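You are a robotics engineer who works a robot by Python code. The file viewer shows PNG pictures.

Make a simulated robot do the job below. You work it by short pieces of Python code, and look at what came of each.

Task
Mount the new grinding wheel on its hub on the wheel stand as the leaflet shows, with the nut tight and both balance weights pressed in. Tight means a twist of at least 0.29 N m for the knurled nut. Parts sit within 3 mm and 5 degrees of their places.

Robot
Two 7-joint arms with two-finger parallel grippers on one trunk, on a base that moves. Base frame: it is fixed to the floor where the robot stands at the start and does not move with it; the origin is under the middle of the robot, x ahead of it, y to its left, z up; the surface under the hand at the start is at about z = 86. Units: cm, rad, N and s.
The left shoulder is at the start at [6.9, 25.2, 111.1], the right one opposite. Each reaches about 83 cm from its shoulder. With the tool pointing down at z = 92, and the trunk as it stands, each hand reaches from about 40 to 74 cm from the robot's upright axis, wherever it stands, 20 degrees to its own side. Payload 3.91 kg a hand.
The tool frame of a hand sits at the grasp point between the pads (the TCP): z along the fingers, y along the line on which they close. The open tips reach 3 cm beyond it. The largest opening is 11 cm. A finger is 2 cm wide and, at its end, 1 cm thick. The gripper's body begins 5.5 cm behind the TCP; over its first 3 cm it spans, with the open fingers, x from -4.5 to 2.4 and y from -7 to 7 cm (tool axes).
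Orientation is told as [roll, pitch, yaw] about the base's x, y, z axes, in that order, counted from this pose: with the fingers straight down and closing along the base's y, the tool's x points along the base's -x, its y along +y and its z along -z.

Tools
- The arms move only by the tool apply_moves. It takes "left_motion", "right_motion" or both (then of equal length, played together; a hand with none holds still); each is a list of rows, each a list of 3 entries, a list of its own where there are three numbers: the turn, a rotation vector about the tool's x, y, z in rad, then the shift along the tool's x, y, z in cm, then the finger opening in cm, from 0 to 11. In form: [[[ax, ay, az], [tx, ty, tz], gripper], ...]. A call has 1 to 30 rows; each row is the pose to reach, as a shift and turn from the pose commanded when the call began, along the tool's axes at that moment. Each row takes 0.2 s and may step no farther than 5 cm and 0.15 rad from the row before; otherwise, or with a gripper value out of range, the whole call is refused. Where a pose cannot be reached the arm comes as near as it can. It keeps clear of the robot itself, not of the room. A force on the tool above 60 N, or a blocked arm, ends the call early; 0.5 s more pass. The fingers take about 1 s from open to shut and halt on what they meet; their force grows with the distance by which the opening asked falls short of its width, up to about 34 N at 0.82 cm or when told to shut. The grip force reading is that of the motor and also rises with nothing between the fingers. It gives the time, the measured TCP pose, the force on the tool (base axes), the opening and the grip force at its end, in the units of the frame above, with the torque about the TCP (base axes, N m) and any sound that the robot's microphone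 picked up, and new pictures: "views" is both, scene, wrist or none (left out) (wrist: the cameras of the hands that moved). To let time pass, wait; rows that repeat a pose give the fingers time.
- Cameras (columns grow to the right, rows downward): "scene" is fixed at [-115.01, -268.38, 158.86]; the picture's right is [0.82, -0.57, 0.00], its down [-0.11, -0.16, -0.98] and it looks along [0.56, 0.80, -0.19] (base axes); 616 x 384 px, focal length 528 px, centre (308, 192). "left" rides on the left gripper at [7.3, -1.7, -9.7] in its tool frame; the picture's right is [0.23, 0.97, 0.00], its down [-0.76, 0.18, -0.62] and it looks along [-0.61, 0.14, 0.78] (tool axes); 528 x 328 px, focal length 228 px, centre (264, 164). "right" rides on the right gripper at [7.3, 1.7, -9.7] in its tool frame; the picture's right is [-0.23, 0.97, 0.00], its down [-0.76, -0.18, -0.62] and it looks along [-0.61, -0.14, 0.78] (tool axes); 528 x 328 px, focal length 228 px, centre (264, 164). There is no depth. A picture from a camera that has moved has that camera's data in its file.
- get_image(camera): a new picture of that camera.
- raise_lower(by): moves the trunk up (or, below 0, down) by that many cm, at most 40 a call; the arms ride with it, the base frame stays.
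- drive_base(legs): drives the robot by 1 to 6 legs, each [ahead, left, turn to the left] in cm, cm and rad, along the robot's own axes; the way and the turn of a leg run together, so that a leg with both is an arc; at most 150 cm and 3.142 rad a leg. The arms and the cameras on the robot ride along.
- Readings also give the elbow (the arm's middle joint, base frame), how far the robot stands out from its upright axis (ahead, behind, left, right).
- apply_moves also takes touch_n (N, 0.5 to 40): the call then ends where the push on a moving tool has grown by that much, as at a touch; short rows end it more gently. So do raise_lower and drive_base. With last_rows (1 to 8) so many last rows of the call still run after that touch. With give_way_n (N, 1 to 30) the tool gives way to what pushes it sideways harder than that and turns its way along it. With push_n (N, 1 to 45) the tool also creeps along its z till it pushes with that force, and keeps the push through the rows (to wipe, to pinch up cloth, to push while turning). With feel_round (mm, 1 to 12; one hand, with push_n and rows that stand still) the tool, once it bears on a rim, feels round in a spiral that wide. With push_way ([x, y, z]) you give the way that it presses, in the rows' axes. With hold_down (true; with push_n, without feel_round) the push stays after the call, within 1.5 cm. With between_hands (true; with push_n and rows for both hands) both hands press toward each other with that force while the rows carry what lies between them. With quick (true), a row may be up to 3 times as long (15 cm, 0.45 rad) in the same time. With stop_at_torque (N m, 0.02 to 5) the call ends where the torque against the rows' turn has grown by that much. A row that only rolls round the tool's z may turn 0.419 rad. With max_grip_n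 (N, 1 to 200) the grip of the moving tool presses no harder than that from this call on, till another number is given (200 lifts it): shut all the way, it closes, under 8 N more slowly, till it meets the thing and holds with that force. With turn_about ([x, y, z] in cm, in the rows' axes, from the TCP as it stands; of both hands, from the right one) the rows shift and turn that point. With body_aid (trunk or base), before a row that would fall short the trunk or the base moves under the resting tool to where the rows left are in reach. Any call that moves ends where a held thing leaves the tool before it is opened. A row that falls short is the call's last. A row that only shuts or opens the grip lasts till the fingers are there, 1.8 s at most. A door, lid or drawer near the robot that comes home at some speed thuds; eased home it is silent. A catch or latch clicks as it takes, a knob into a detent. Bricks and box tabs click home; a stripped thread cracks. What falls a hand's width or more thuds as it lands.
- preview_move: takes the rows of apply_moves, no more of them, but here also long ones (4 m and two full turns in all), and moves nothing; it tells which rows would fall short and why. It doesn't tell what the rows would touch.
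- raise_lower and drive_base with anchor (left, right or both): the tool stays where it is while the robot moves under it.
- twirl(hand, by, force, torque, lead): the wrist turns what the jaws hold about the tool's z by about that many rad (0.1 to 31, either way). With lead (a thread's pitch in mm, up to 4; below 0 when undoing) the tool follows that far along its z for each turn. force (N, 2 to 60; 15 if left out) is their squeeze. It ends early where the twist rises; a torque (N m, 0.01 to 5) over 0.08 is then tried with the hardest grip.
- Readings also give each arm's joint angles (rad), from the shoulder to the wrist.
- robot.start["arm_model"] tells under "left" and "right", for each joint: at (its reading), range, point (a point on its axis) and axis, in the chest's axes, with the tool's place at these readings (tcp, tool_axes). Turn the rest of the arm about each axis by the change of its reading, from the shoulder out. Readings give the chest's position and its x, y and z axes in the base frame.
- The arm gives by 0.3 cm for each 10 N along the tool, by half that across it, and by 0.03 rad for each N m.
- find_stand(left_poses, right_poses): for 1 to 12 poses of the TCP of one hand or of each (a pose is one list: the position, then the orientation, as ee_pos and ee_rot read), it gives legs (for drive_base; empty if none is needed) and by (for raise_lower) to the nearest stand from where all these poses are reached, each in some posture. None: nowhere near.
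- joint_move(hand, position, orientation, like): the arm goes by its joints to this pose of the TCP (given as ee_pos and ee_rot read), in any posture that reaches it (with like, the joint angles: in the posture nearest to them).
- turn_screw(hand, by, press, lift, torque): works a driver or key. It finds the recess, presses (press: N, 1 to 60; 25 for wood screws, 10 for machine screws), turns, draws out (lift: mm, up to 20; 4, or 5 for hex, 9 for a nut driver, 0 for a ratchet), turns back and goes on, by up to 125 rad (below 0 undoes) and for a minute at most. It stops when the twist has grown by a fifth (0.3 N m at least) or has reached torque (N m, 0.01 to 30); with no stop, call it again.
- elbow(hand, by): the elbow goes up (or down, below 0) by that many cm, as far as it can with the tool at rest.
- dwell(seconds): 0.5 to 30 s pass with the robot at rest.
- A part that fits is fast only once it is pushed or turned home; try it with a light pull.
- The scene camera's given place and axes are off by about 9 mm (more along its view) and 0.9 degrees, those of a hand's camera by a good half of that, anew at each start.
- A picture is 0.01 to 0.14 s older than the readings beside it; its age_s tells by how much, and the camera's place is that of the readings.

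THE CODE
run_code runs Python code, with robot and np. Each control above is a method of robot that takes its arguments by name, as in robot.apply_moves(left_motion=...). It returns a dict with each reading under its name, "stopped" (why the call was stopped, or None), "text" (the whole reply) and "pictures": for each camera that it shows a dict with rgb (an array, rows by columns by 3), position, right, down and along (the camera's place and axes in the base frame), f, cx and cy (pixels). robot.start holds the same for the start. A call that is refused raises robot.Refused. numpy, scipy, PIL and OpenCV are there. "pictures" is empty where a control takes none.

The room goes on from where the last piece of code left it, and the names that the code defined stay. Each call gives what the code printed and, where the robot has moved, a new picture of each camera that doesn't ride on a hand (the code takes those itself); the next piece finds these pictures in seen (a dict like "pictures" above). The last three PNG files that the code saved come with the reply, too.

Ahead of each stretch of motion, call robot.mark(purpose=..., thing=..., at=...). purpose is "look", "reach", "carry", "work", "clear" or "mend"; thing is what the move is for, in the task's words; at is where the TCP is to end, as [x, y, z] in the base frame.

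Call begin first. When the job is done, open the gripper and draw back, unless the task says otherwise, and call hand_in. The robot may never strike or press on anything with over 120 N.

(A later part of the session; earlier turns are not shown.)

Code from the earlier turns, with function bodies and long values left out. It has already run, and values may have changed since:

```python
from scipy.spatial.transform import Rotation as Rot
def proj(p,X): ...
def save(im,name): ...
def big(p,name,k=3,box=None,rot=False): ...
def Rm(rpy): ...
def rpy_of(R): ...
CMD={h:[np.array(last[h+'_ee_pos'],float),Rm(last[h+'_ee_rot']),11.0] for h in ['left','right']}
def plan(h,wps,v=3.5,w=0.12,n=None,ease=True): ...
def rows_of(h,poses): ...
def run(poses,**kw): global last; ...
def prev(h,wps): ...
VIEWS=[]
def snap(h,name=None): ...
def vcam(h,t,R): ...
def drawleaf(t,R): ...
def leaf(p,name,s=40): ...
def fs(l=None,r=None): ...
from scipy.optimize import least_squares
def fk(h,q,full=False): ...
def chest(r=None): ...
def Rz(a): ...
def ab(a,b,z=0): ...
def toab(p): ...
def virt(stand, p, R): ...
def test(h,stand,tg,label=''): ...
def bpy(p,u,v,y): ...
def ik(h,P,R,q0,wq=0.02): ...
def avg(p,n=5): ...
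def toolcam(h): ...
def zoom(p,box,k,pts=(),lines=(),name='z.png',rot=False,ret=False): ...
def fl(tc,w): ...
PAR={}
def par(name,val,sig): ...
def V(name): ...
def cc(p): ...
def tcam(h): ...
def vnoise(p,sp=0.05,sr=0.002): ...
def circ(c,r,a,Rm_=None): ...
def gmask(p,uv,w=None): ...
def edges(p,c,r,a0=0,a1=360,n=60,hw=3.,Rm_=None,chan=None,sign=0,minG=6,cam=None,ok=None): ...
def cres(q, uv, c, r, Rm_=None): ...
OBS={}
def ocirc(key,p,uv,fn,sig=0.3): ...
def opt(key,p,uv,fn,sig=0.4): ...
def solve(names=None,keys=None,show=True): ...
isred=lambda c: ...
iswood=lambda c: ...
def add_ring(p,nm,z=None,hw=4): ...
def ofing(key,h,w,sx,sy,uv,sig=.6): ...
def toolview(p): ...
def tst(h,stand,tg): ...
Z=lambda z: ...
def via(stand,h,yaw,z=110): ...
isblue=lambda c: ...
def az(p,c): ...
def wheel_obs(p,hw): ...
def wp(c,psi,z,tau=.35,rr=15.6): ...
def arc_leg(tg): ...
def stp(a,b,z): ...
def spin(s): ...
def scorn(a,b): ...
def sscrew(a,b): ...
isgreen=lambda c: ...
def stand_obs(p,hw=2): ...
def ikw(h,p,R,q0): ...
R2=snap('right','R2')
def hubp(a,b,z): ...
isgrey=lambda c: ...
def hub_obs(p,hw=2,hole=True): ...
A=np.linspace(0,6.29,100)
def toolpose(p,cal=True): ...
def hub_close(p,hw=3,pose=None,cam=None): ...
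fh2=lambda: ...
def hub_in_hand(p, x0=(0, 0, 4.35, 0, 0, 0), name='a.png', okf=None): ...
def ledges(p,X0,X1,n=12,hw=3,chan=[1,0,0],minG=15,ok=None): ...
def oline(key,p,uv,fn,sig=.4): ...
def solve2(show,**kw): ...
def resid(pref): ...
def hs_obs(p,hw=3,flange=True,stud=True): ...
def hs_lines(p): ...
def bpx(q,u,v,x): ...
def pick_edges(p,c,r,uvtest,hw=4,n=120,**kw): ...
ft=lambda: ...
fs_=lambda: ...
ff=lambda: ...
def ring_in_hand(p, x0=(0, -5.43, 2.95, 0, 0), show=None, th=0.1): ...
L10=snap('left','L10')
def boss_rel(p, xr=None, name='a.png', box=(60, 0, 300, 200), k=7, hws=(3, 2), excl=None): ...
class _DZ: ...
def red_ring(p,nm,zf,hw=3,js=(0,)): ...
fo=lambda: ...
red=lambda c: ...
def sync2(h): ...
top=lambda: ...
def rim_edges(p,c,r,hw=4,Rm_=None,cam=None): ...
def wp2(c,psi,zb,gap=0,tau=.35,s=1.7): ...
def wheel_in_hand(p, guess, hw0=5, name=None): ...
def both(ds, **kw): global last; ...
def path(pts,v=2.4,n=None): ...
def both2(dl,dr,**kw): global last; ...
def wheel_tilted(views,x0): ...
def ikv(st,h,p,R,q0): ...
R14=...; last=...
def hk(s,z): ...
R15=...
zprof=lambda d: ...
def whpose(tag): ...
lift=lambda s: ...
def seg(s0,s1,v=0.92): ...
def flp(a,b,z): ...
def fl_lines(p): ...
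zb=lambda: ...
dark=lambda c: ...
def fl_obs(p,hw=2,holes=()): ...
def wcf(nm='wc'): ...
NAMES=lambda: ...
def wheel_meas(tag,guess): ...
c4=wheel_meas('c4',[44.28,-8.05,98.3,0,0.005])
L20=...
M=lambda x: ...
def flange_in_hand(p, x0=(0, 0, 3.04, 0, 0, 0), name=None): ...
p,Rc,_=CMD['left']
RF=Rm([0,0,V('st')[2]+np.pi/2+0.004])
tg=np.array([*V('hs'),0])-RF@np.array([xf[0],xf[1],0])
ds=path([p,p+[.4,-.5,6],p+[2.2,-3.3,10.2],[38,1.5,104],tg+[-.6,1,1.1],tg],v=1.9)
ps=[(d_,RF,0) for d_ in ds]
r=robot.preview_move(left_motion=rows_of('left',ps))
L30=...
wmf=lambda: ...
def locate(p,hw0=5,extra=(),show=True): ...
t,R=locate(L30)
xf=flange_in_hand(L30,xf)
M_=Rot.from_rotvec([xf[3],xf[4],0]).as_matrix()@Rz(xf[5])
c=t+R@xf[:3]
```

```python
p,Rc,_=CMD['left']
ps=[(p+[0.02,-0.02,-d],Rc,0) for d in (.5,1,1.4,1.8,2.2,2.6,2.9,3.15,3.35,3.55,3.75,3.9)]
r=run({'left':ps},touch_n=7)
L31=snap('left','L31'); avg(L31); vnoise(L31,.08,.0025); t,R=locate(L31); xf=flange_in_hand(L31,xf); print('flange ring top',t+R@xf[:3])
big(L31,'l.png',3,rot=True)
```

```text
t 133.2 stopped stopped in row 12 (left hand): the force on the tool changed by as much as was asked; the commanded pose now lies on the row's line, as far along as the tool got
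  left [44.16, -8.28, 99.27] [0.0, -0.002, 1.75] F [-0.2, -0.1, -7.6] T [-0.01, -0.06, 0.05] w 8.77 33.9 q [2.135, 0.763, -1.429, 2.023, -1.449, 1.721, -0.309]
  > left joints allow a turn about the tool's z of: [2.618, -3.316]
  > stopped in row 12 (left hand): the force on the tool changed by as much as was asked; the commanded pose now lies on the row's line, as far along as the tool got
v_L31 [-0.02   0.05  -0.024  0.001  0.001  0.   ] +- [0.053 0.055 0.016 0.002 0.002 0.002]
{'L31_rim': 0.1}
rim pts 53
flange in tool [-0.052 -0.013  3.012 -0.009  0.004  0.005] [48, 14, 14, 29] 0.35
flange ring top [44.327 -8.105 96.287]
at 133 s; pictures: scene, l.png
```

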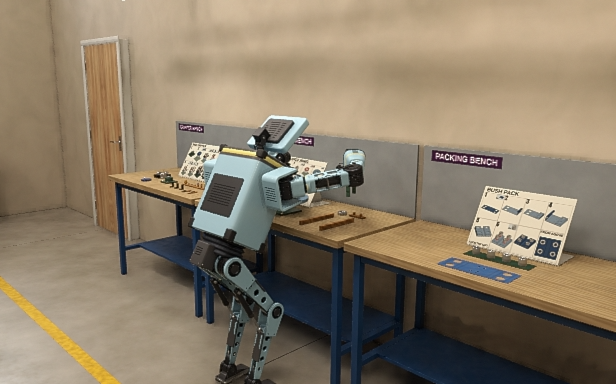

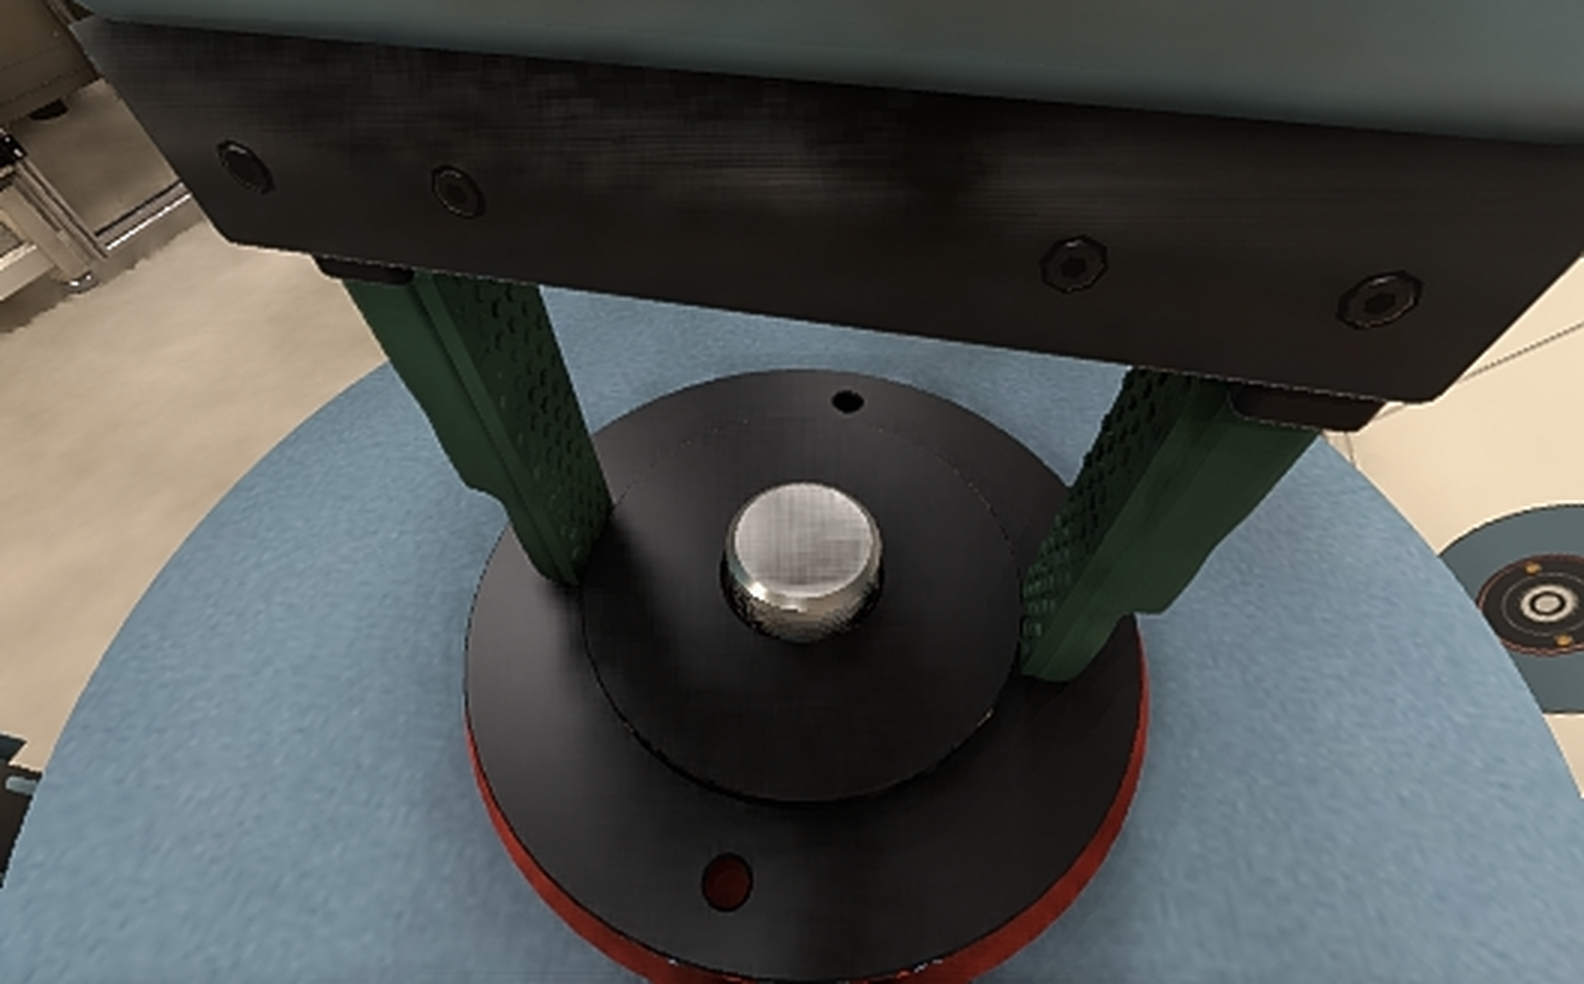

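```python
p,Rc,_=CMD['left']
robot.mark(purpose='clear',thing='black flange',at=(p+[0,0,6]).tolist())
run({'left':[(p+[0,0,-.25],Rc,0),(p+[0,0,-.25],Rc,9.6),(p+[0,0,.3],Rc,10.2),(p+[0,0,2],Rc,10.6),(p+[0,0,4.2],Rc,11),(p+[0,0,5.3],Rc,11)]})
L32=snap('left','L32'); avg(L32); vnoise(L32,.08,.0025); t,R=locate(L32)
sync2('left'); sync2('right')
RN=Rm([0,0,0.2])
pr=plan('right',[([68.6,-33.4,99.5],RN,8),([69.5,-32.8,96],RN,7.6)],v=3.2,w=.125); n=len(pr)
pl=plan('left',[(CMD['left'][0]+[-1,4,2.5],Rc,11),([38,17,108],Rc,11)],n=n)
r=robot.preview_move(left_motion=rows_of('left',pl),right_motion=rows_of('right',pr)); print(n,r['text'])
if 'every row' in r['text']:
    robot.mark(purpose='reach',thing='knurled nut',at=[69.7,-32.7,89.4])
    run({'left':pl,'right':pr},max_grip_n=200)
    R20=snap('right','R20'); avg(R20); vnoise(R20,.08,.0025); big(R20,'r.png',3,rot=True)
zoom(L32,(140,0,380,190),6,lines=hs_lines(L32),name='a.png')
zoom(L10,(130,80,205,160),16,name='b.png')
```

```text
t 135.6 stopped None
  left [44.03, -8.26, 104.44] [0.0, -0.001, 1.752] F [0.7, -0.8, -0.4] T [-0.03, -0.03, 0.01] w 11.0 0.1 q [2.21, 0.742, -1.363, 1.977, -1.353, 1.805, -0.307]
  > left joints allow a turn about the tool's z of: [2.618, -3.316]
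v_L32 [-0.06  -0.027  0.078  0.     0.002  0.001] +- [0.054 0.056 0.019 0.002 0.002 0.002]
{'L32_rim': 0.16}
rim pts 123
13 every row is in reach
t 138.7 stopped None
  left [38.16, 17.4, 108.05] [0.0, 0.0, 1.752] F [0.4, -0.1, 0.0] T [0.0, -0.02, 0.01] w 11.0 0.1 q [2.33, 1.3, -1.391, 1.81, -1.391, 1.967, -1.028]
  right [69.33, -32.91, 95.99] [-0.004, 0.0, 0.198] F [-0.4, 0.2, -0.4] T [-0.02, 0.02, -0.04] w 7.61 0.0 q [2.128, 0.213, -1.546, 0.948, -1.553, 1.632, -2.412]
  > left joints allow a turn about the tool's z of: [1.92, -4.014]
  > right joints allow a turn about the tool's z of: [5.411, -0.524]
at 139 s; pictures: scene, r.png, a.png, b.png
```

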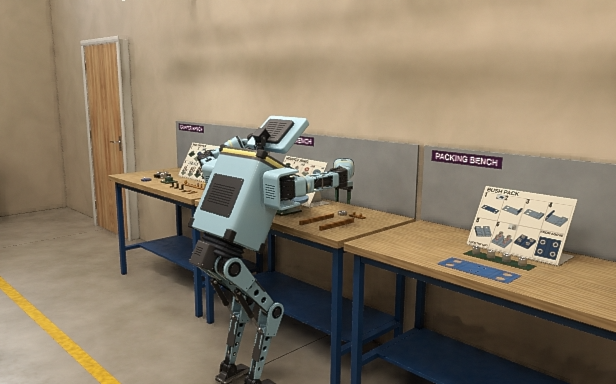

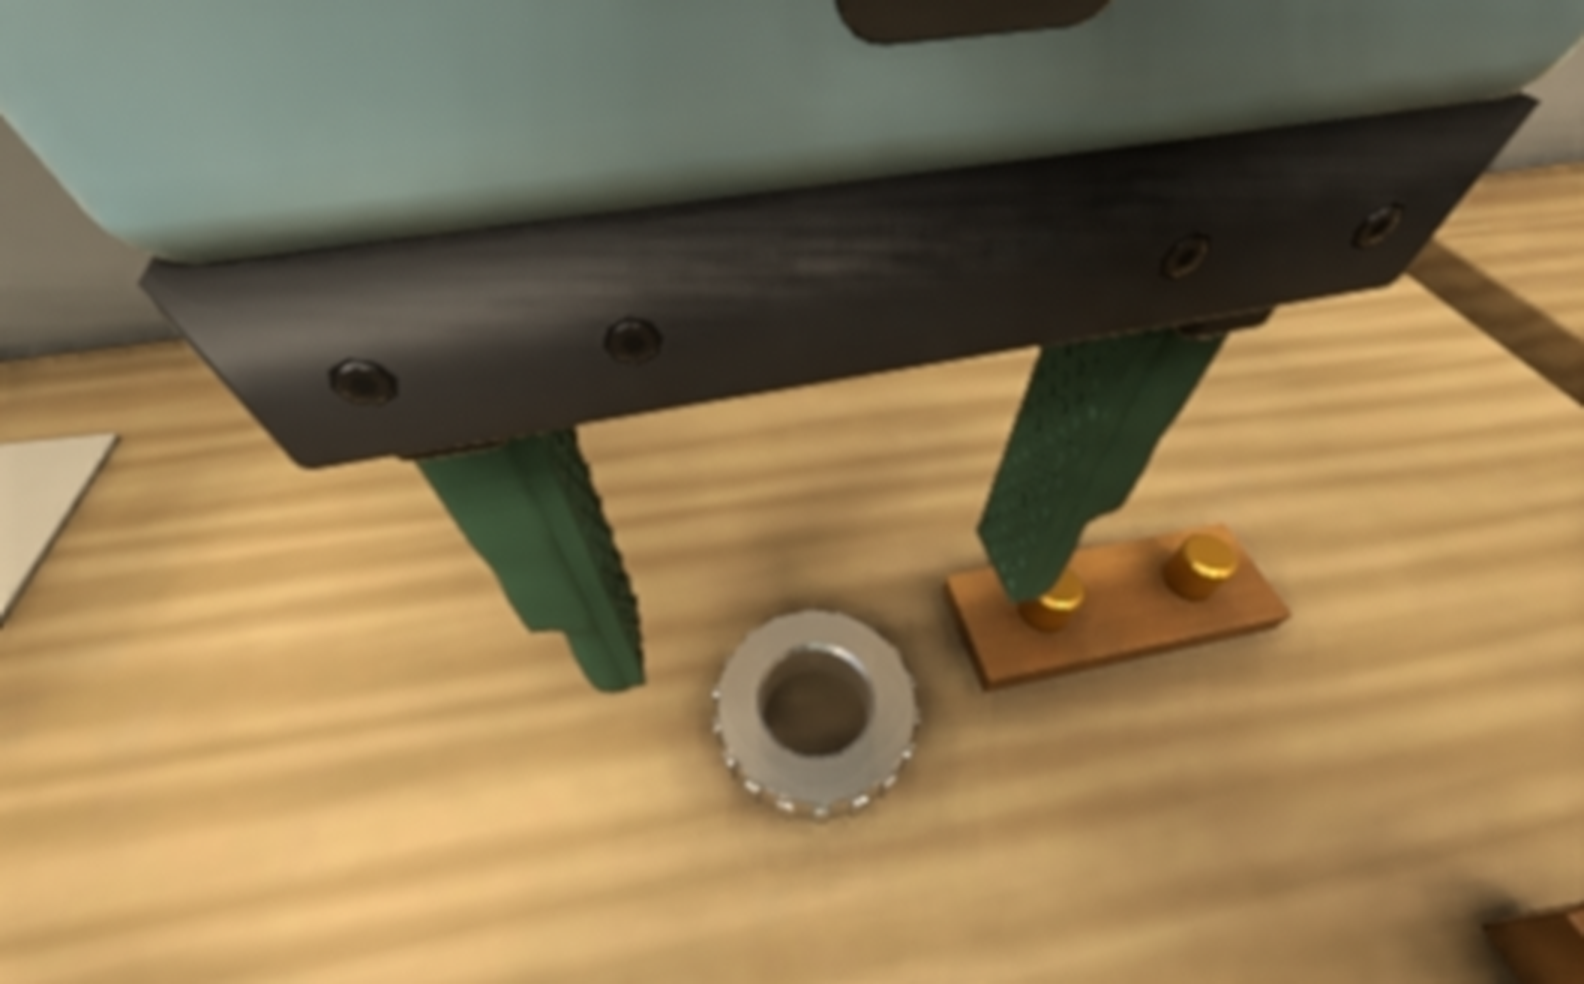

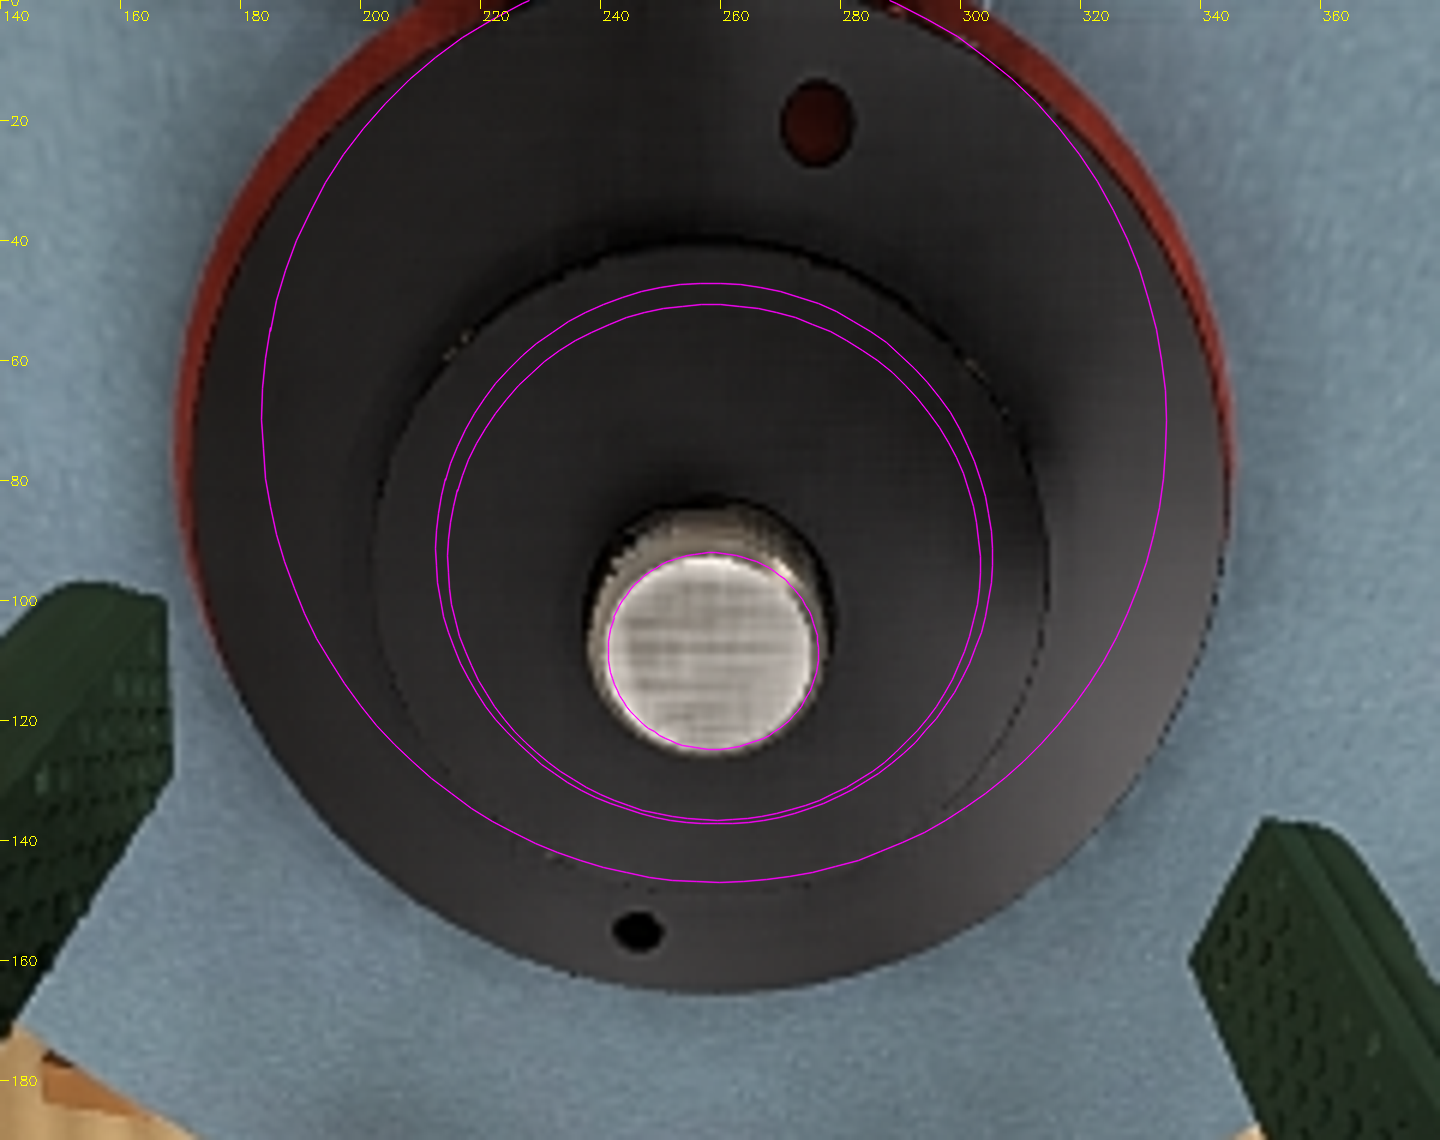

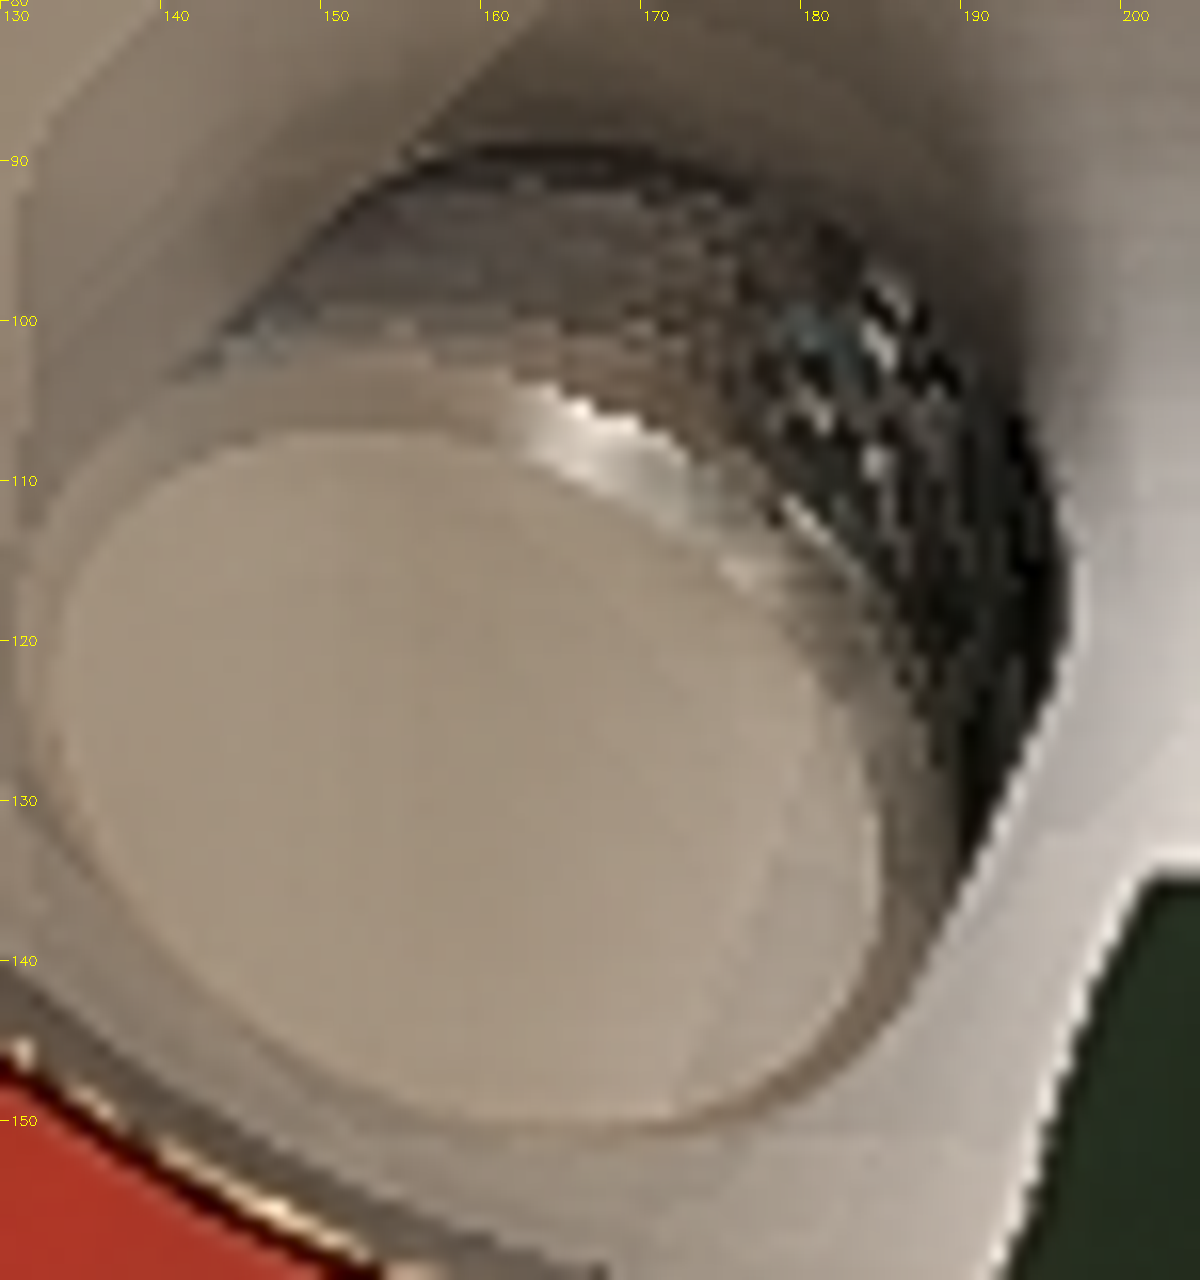

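```python
C4R=c4[1]; vnoise(R14,.08,.0025); vnoise(R15,.08,.0025)
par('nut',[69.7,-32.7],.6); par('nutd',[2.7,88.0,1.55],np.array([.3,.6,.2]))
par('w1',[72.45,-40.05],.5); par('w2',[73.35,-45.0],.5); par('wd',[.7,88.4,86.95,.8],np.array([.15,.5,.3,.1]))
n_o=lambda: ([*V('nut'),V('nutd')[1]],V('nutd')[0]); n_i=lambda: ([*V('nut'),V('nutd')[1]],V('nutd')[2])
def nlines(p):
    q=cc(p); L=[proj(q,circ(*n_o(),A)),proj(q,circ(*n_i(),A)),proj(q,circ([*V('nut'),V('zt')[0]],V('nutd')[0],A))]
    for w in ('w1','w2'): L+=[proj(q,circ([*V(w),V('wd')[1]],V('wd')[0],A)),proj(q,circ([*V(w),V('wd')[2]],V('wd')[3],A))]
    return L
def around(p,X,hw,k,**kw):
    u,v=proj(cc(p),X); u=int(np.clip(u,hw,528-hw)); v=int(np.clip(v,hw,328-hw)); return zoom(p,(u-hw,v-hw,u+hw,v+hw),k,ret=True,**kw)
def nut_obs(p,hw=2.5):
    a0=az(p,V('nut'))
    e1=edges(p,*n_o(),a0+110,a0+250,n=30,hw=hw,chan=[1,0,-1],sign=1,minG=8,ok=lambda a,b: a[0]<1.4*a[2] and b[0]>1.55*b[2]); ocirc(p['name']+'_no',p,e1,n_o,.4)
    e2=edges(p,*n_i(),a0-80,a0+80,n=24,hw=hw,chan=[1,1,1],sign=1,minG=20,ok=lambda a,b: b[0]<1.4*b[2]); ocirc(p['name']+'_ni',p,e2,n_i,.4)
    return np.vstack([e1,e2])
for hw in (4,2):
    add_ring(R14,'br',hw=hw)
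    EN={p_['name']:nut_obs(p_,hw) for p_ in (R2,C4R,R20,R14)}
    solve(names=['nut','nutd','v_R20','v_R14'],keys=[k for k in OBS if k.endswith(('_no','_ni')) or k.startswith('R14')],show=hw==2)
Xn=[*V('nut'),87.5]; Xw=[72.9,-42.5,87.6]
save(np.vstack([np.hstack([around(p_,Xn,50,4,lines=nlines(p_),pts=EN[p_['name']]) for p_ in (R2,R20,C4R,R14)])]),'a.png')
save(np.vstack([np.hstack([around(p_,Xw,42,9,lines=nlines(p_)) for p_ in ps_]) for ps_ in ((R2,R20),(R14,R15))]),'b.png')
```

```text
nut [ 69.456 -32.787] +- [0.013 0.014]
nutd [ 2.7   87.802  1.58 ] +- [0.02  0.043 0.012]
v_R20 [ 0.079  0.09   0.04   0.002 -0.002  0.001] +- [0.047 0.044 0.076 0.002 0.002 0.002]
v_R14 [ 0.023  0.051  0.072  0.    -0.004  0.001] +- [0.059 0.058 0.066 0.002 0.002 0.002]
{'R2_no': 0.28, 'R2_ni': 0.16, 'R20_ni': 0.2, 'R14_no': 0.2, 'R14_ni': 0.24, 'c4r_ni': 0.11}
at 139 s; pictures: a.png, b.png
```

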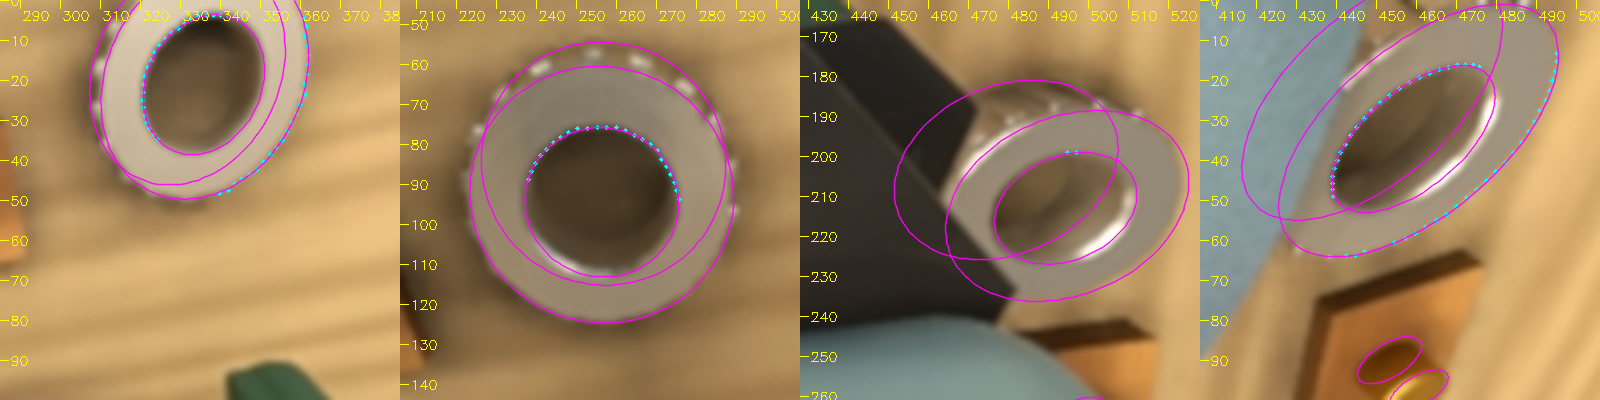

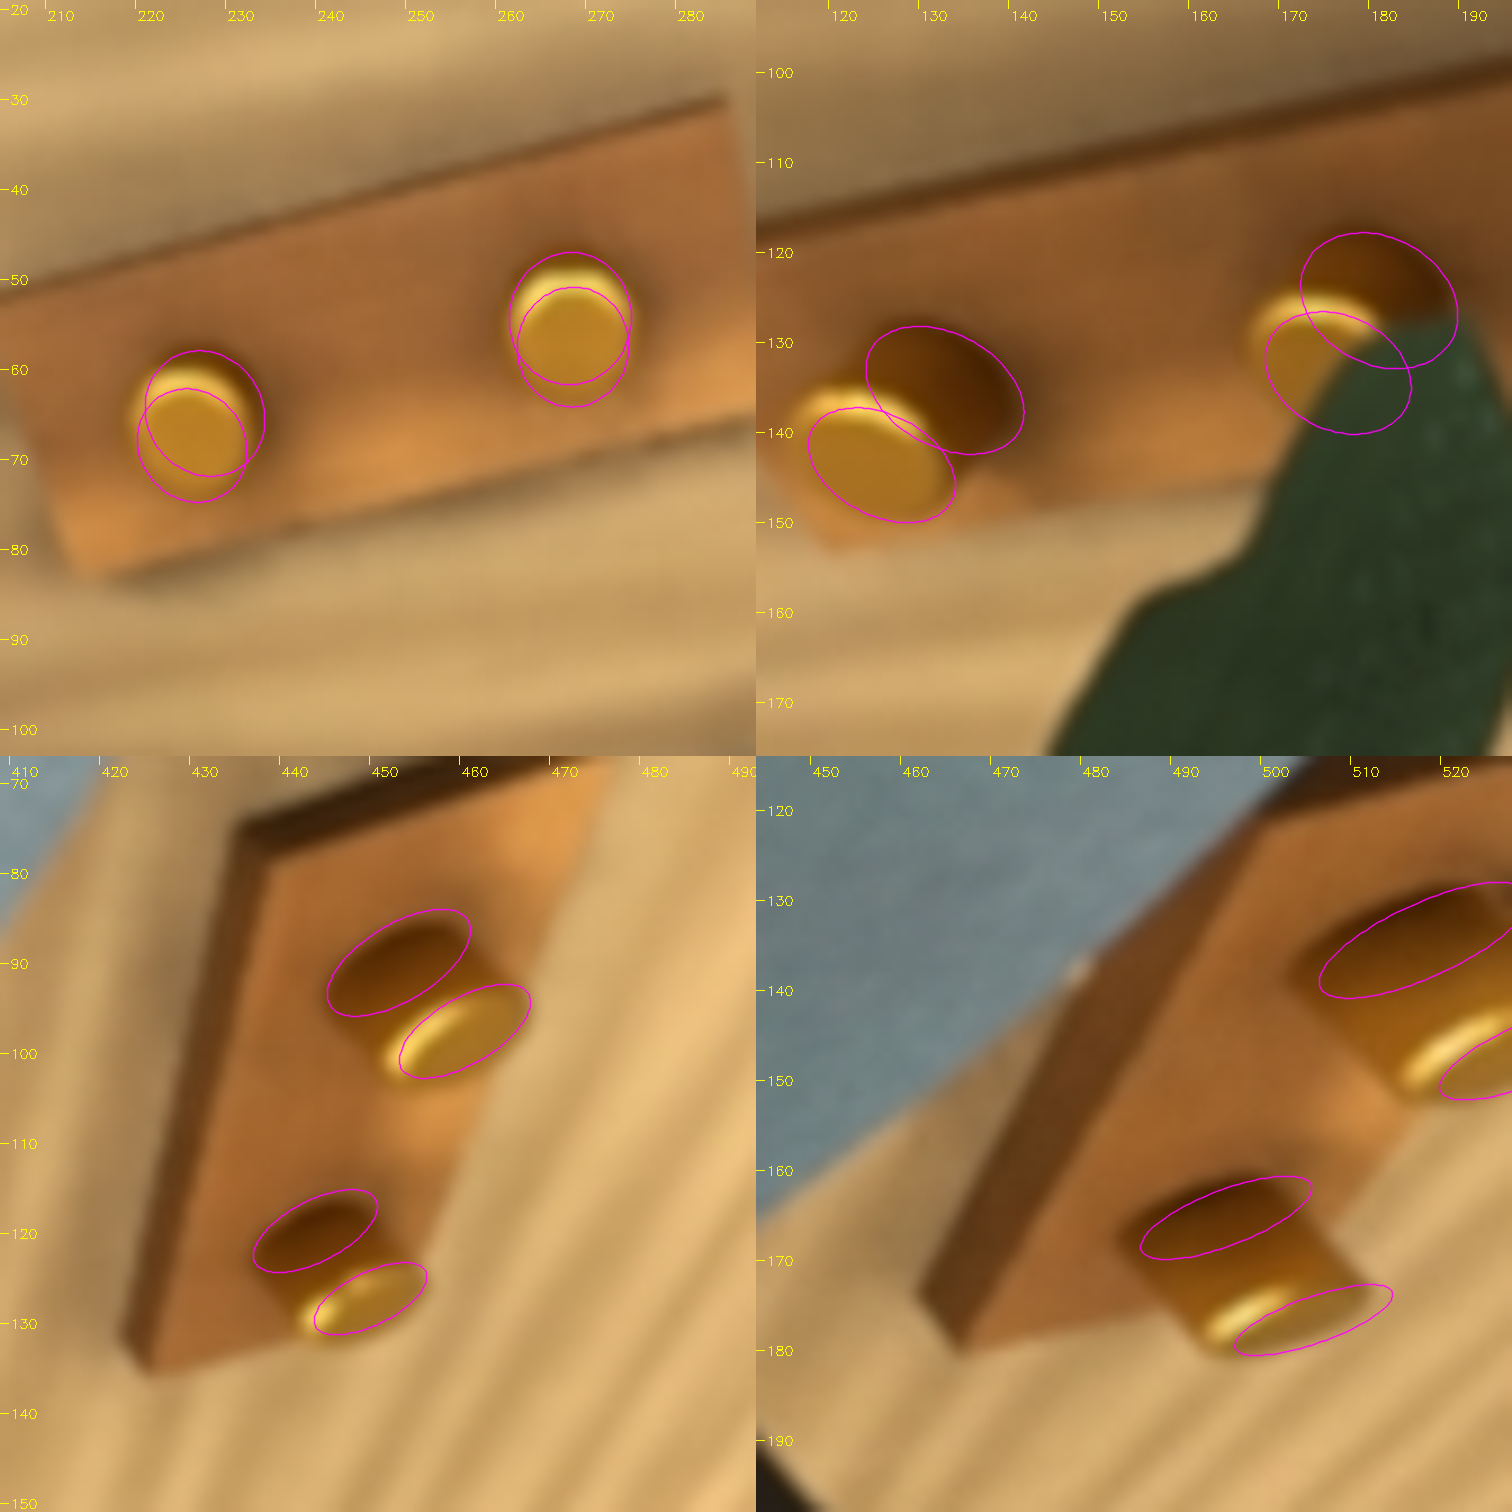

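```python
print(CMD)
print(toolpose(R20))
print({k:(v if not isinstance(v,dict) else v) for k,v in PAR.items() if k in('nut','hs','w1','w2','wd')})
print(list(PAR.keys()))
```

```text
{'left': [array([ 38.,  17., 108.]), array([[ 0.178, -0.984, -0.   ],
       [-0.984, -0.178,  0.002],
       [-0.002,  0.   , -1.   ]]), np.float64(11.0)], 'right': [array([ 69.5, -32.8,  96. ]), array([[-0.98 , -0.199,  0.   ],
       [-0.199,  0.98 ,  0.   ],
       [ 0.   ,  0.   , -1.   ]]), np.float64(7.6)]}
(array([ 69.425, -32.856,  96.04 ]), array([[-0.981, -0.194,  0.001],
       [-0.195,  0.981, -0.004],
       [-0.001, -0.004, -1.   ]]))
{'hs': [array([44.282, -8.05 ]), array([44.19, -8.09]), array([0.3, 0.3])], 'nut': [array([ 69.456, -32.787]), array([ 69.7, -32.7]), array([0.6, 0.6])], 'w1': [array([ 72.45, -40.05]), array([ 72.45, -40.05]), array([0.5, 0.5])], 'w2': [array([ 73.35, -45.  ]), array([ 73.35, -45.  ]), array([0.5, 0.5])], 'wd': [array([ 0.7 , 88.4 , 86.95,  0.8 ]), array([ 0.7 , 88.4 , 86.95,  0.8 ]), array([0.15, 0.5 , 0.3 , 0.1 ])]}
['cam_left', 'cam_right', 'zt', 'fg', 'v_L0', 'v_L1', 'v_L2', 'bl', 'blr', 'br', 'v_L3', 'v_R0', 'wh', 'whd', 'v_R1', 'v_L8', 'st', 'std', 'v_R2', 'hub', 'hubd', 'v_R3', 'boss', 'v_R5', 'v_R7', 'v_R8', 'hs', 'v_L9', 'v_R9', 'v_L10', 'v_L11', 'dz', 'tip', 'v_L5', 'bl5', 'bl11', 'bo', 'v_L12', 'v_R10', 'wh2', 'v_L17', 'v_R17', 'v_R16', 'v_c3l', 'v_c3r', 'v_L15', 'v_L16', 'v_R13', 'fl', 'fld', 'wc', 'v_c4l', 'v_c4r', 'w_c4', 'v_L20', 'v_L24', 'v_L25', 'v_L26', 'v_L27', 'v_L28', 'v_L30', 'wm', 'v_L31', 'v_L32', 'v_R20', 'v_R14', 'v_R15', 'nut', 'nutd', 'w1', 'w2', 'wd']
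at 139 s; pictures: none, as the robot has not moved
```

```python
big(R20,'a.png',2,rot=True)
big(L32,'b.png',2,rot=True)
```

```text
at 139 s; pictures: a.png, b.png
```

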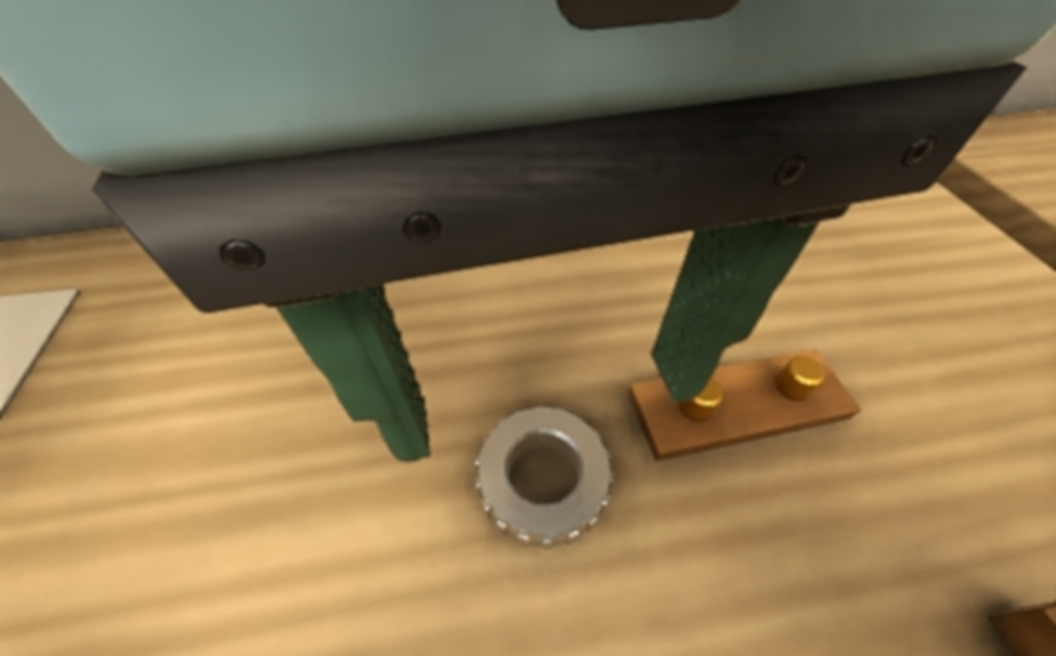

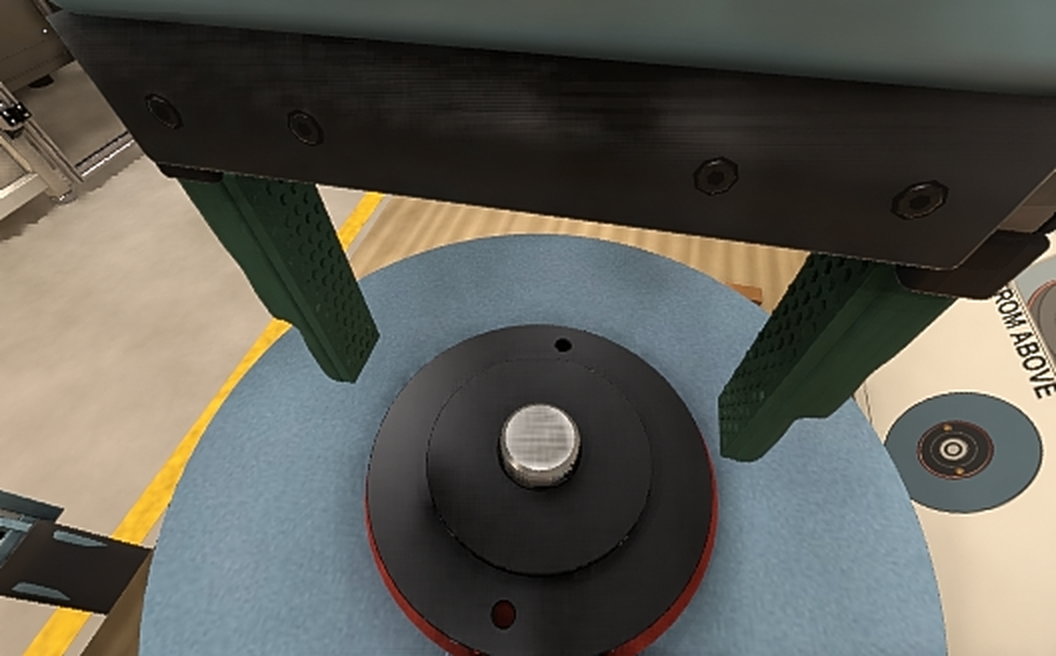

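```python
big(VIEWS[2],'a.png',3,rot=True)
big(VIEWS[17],'b.png',3,rot=True)
big(VIEWS[63],'c.png',3,rot=True)
```

```text
at 139 s; pictures: a.png, b.png, c.png
```

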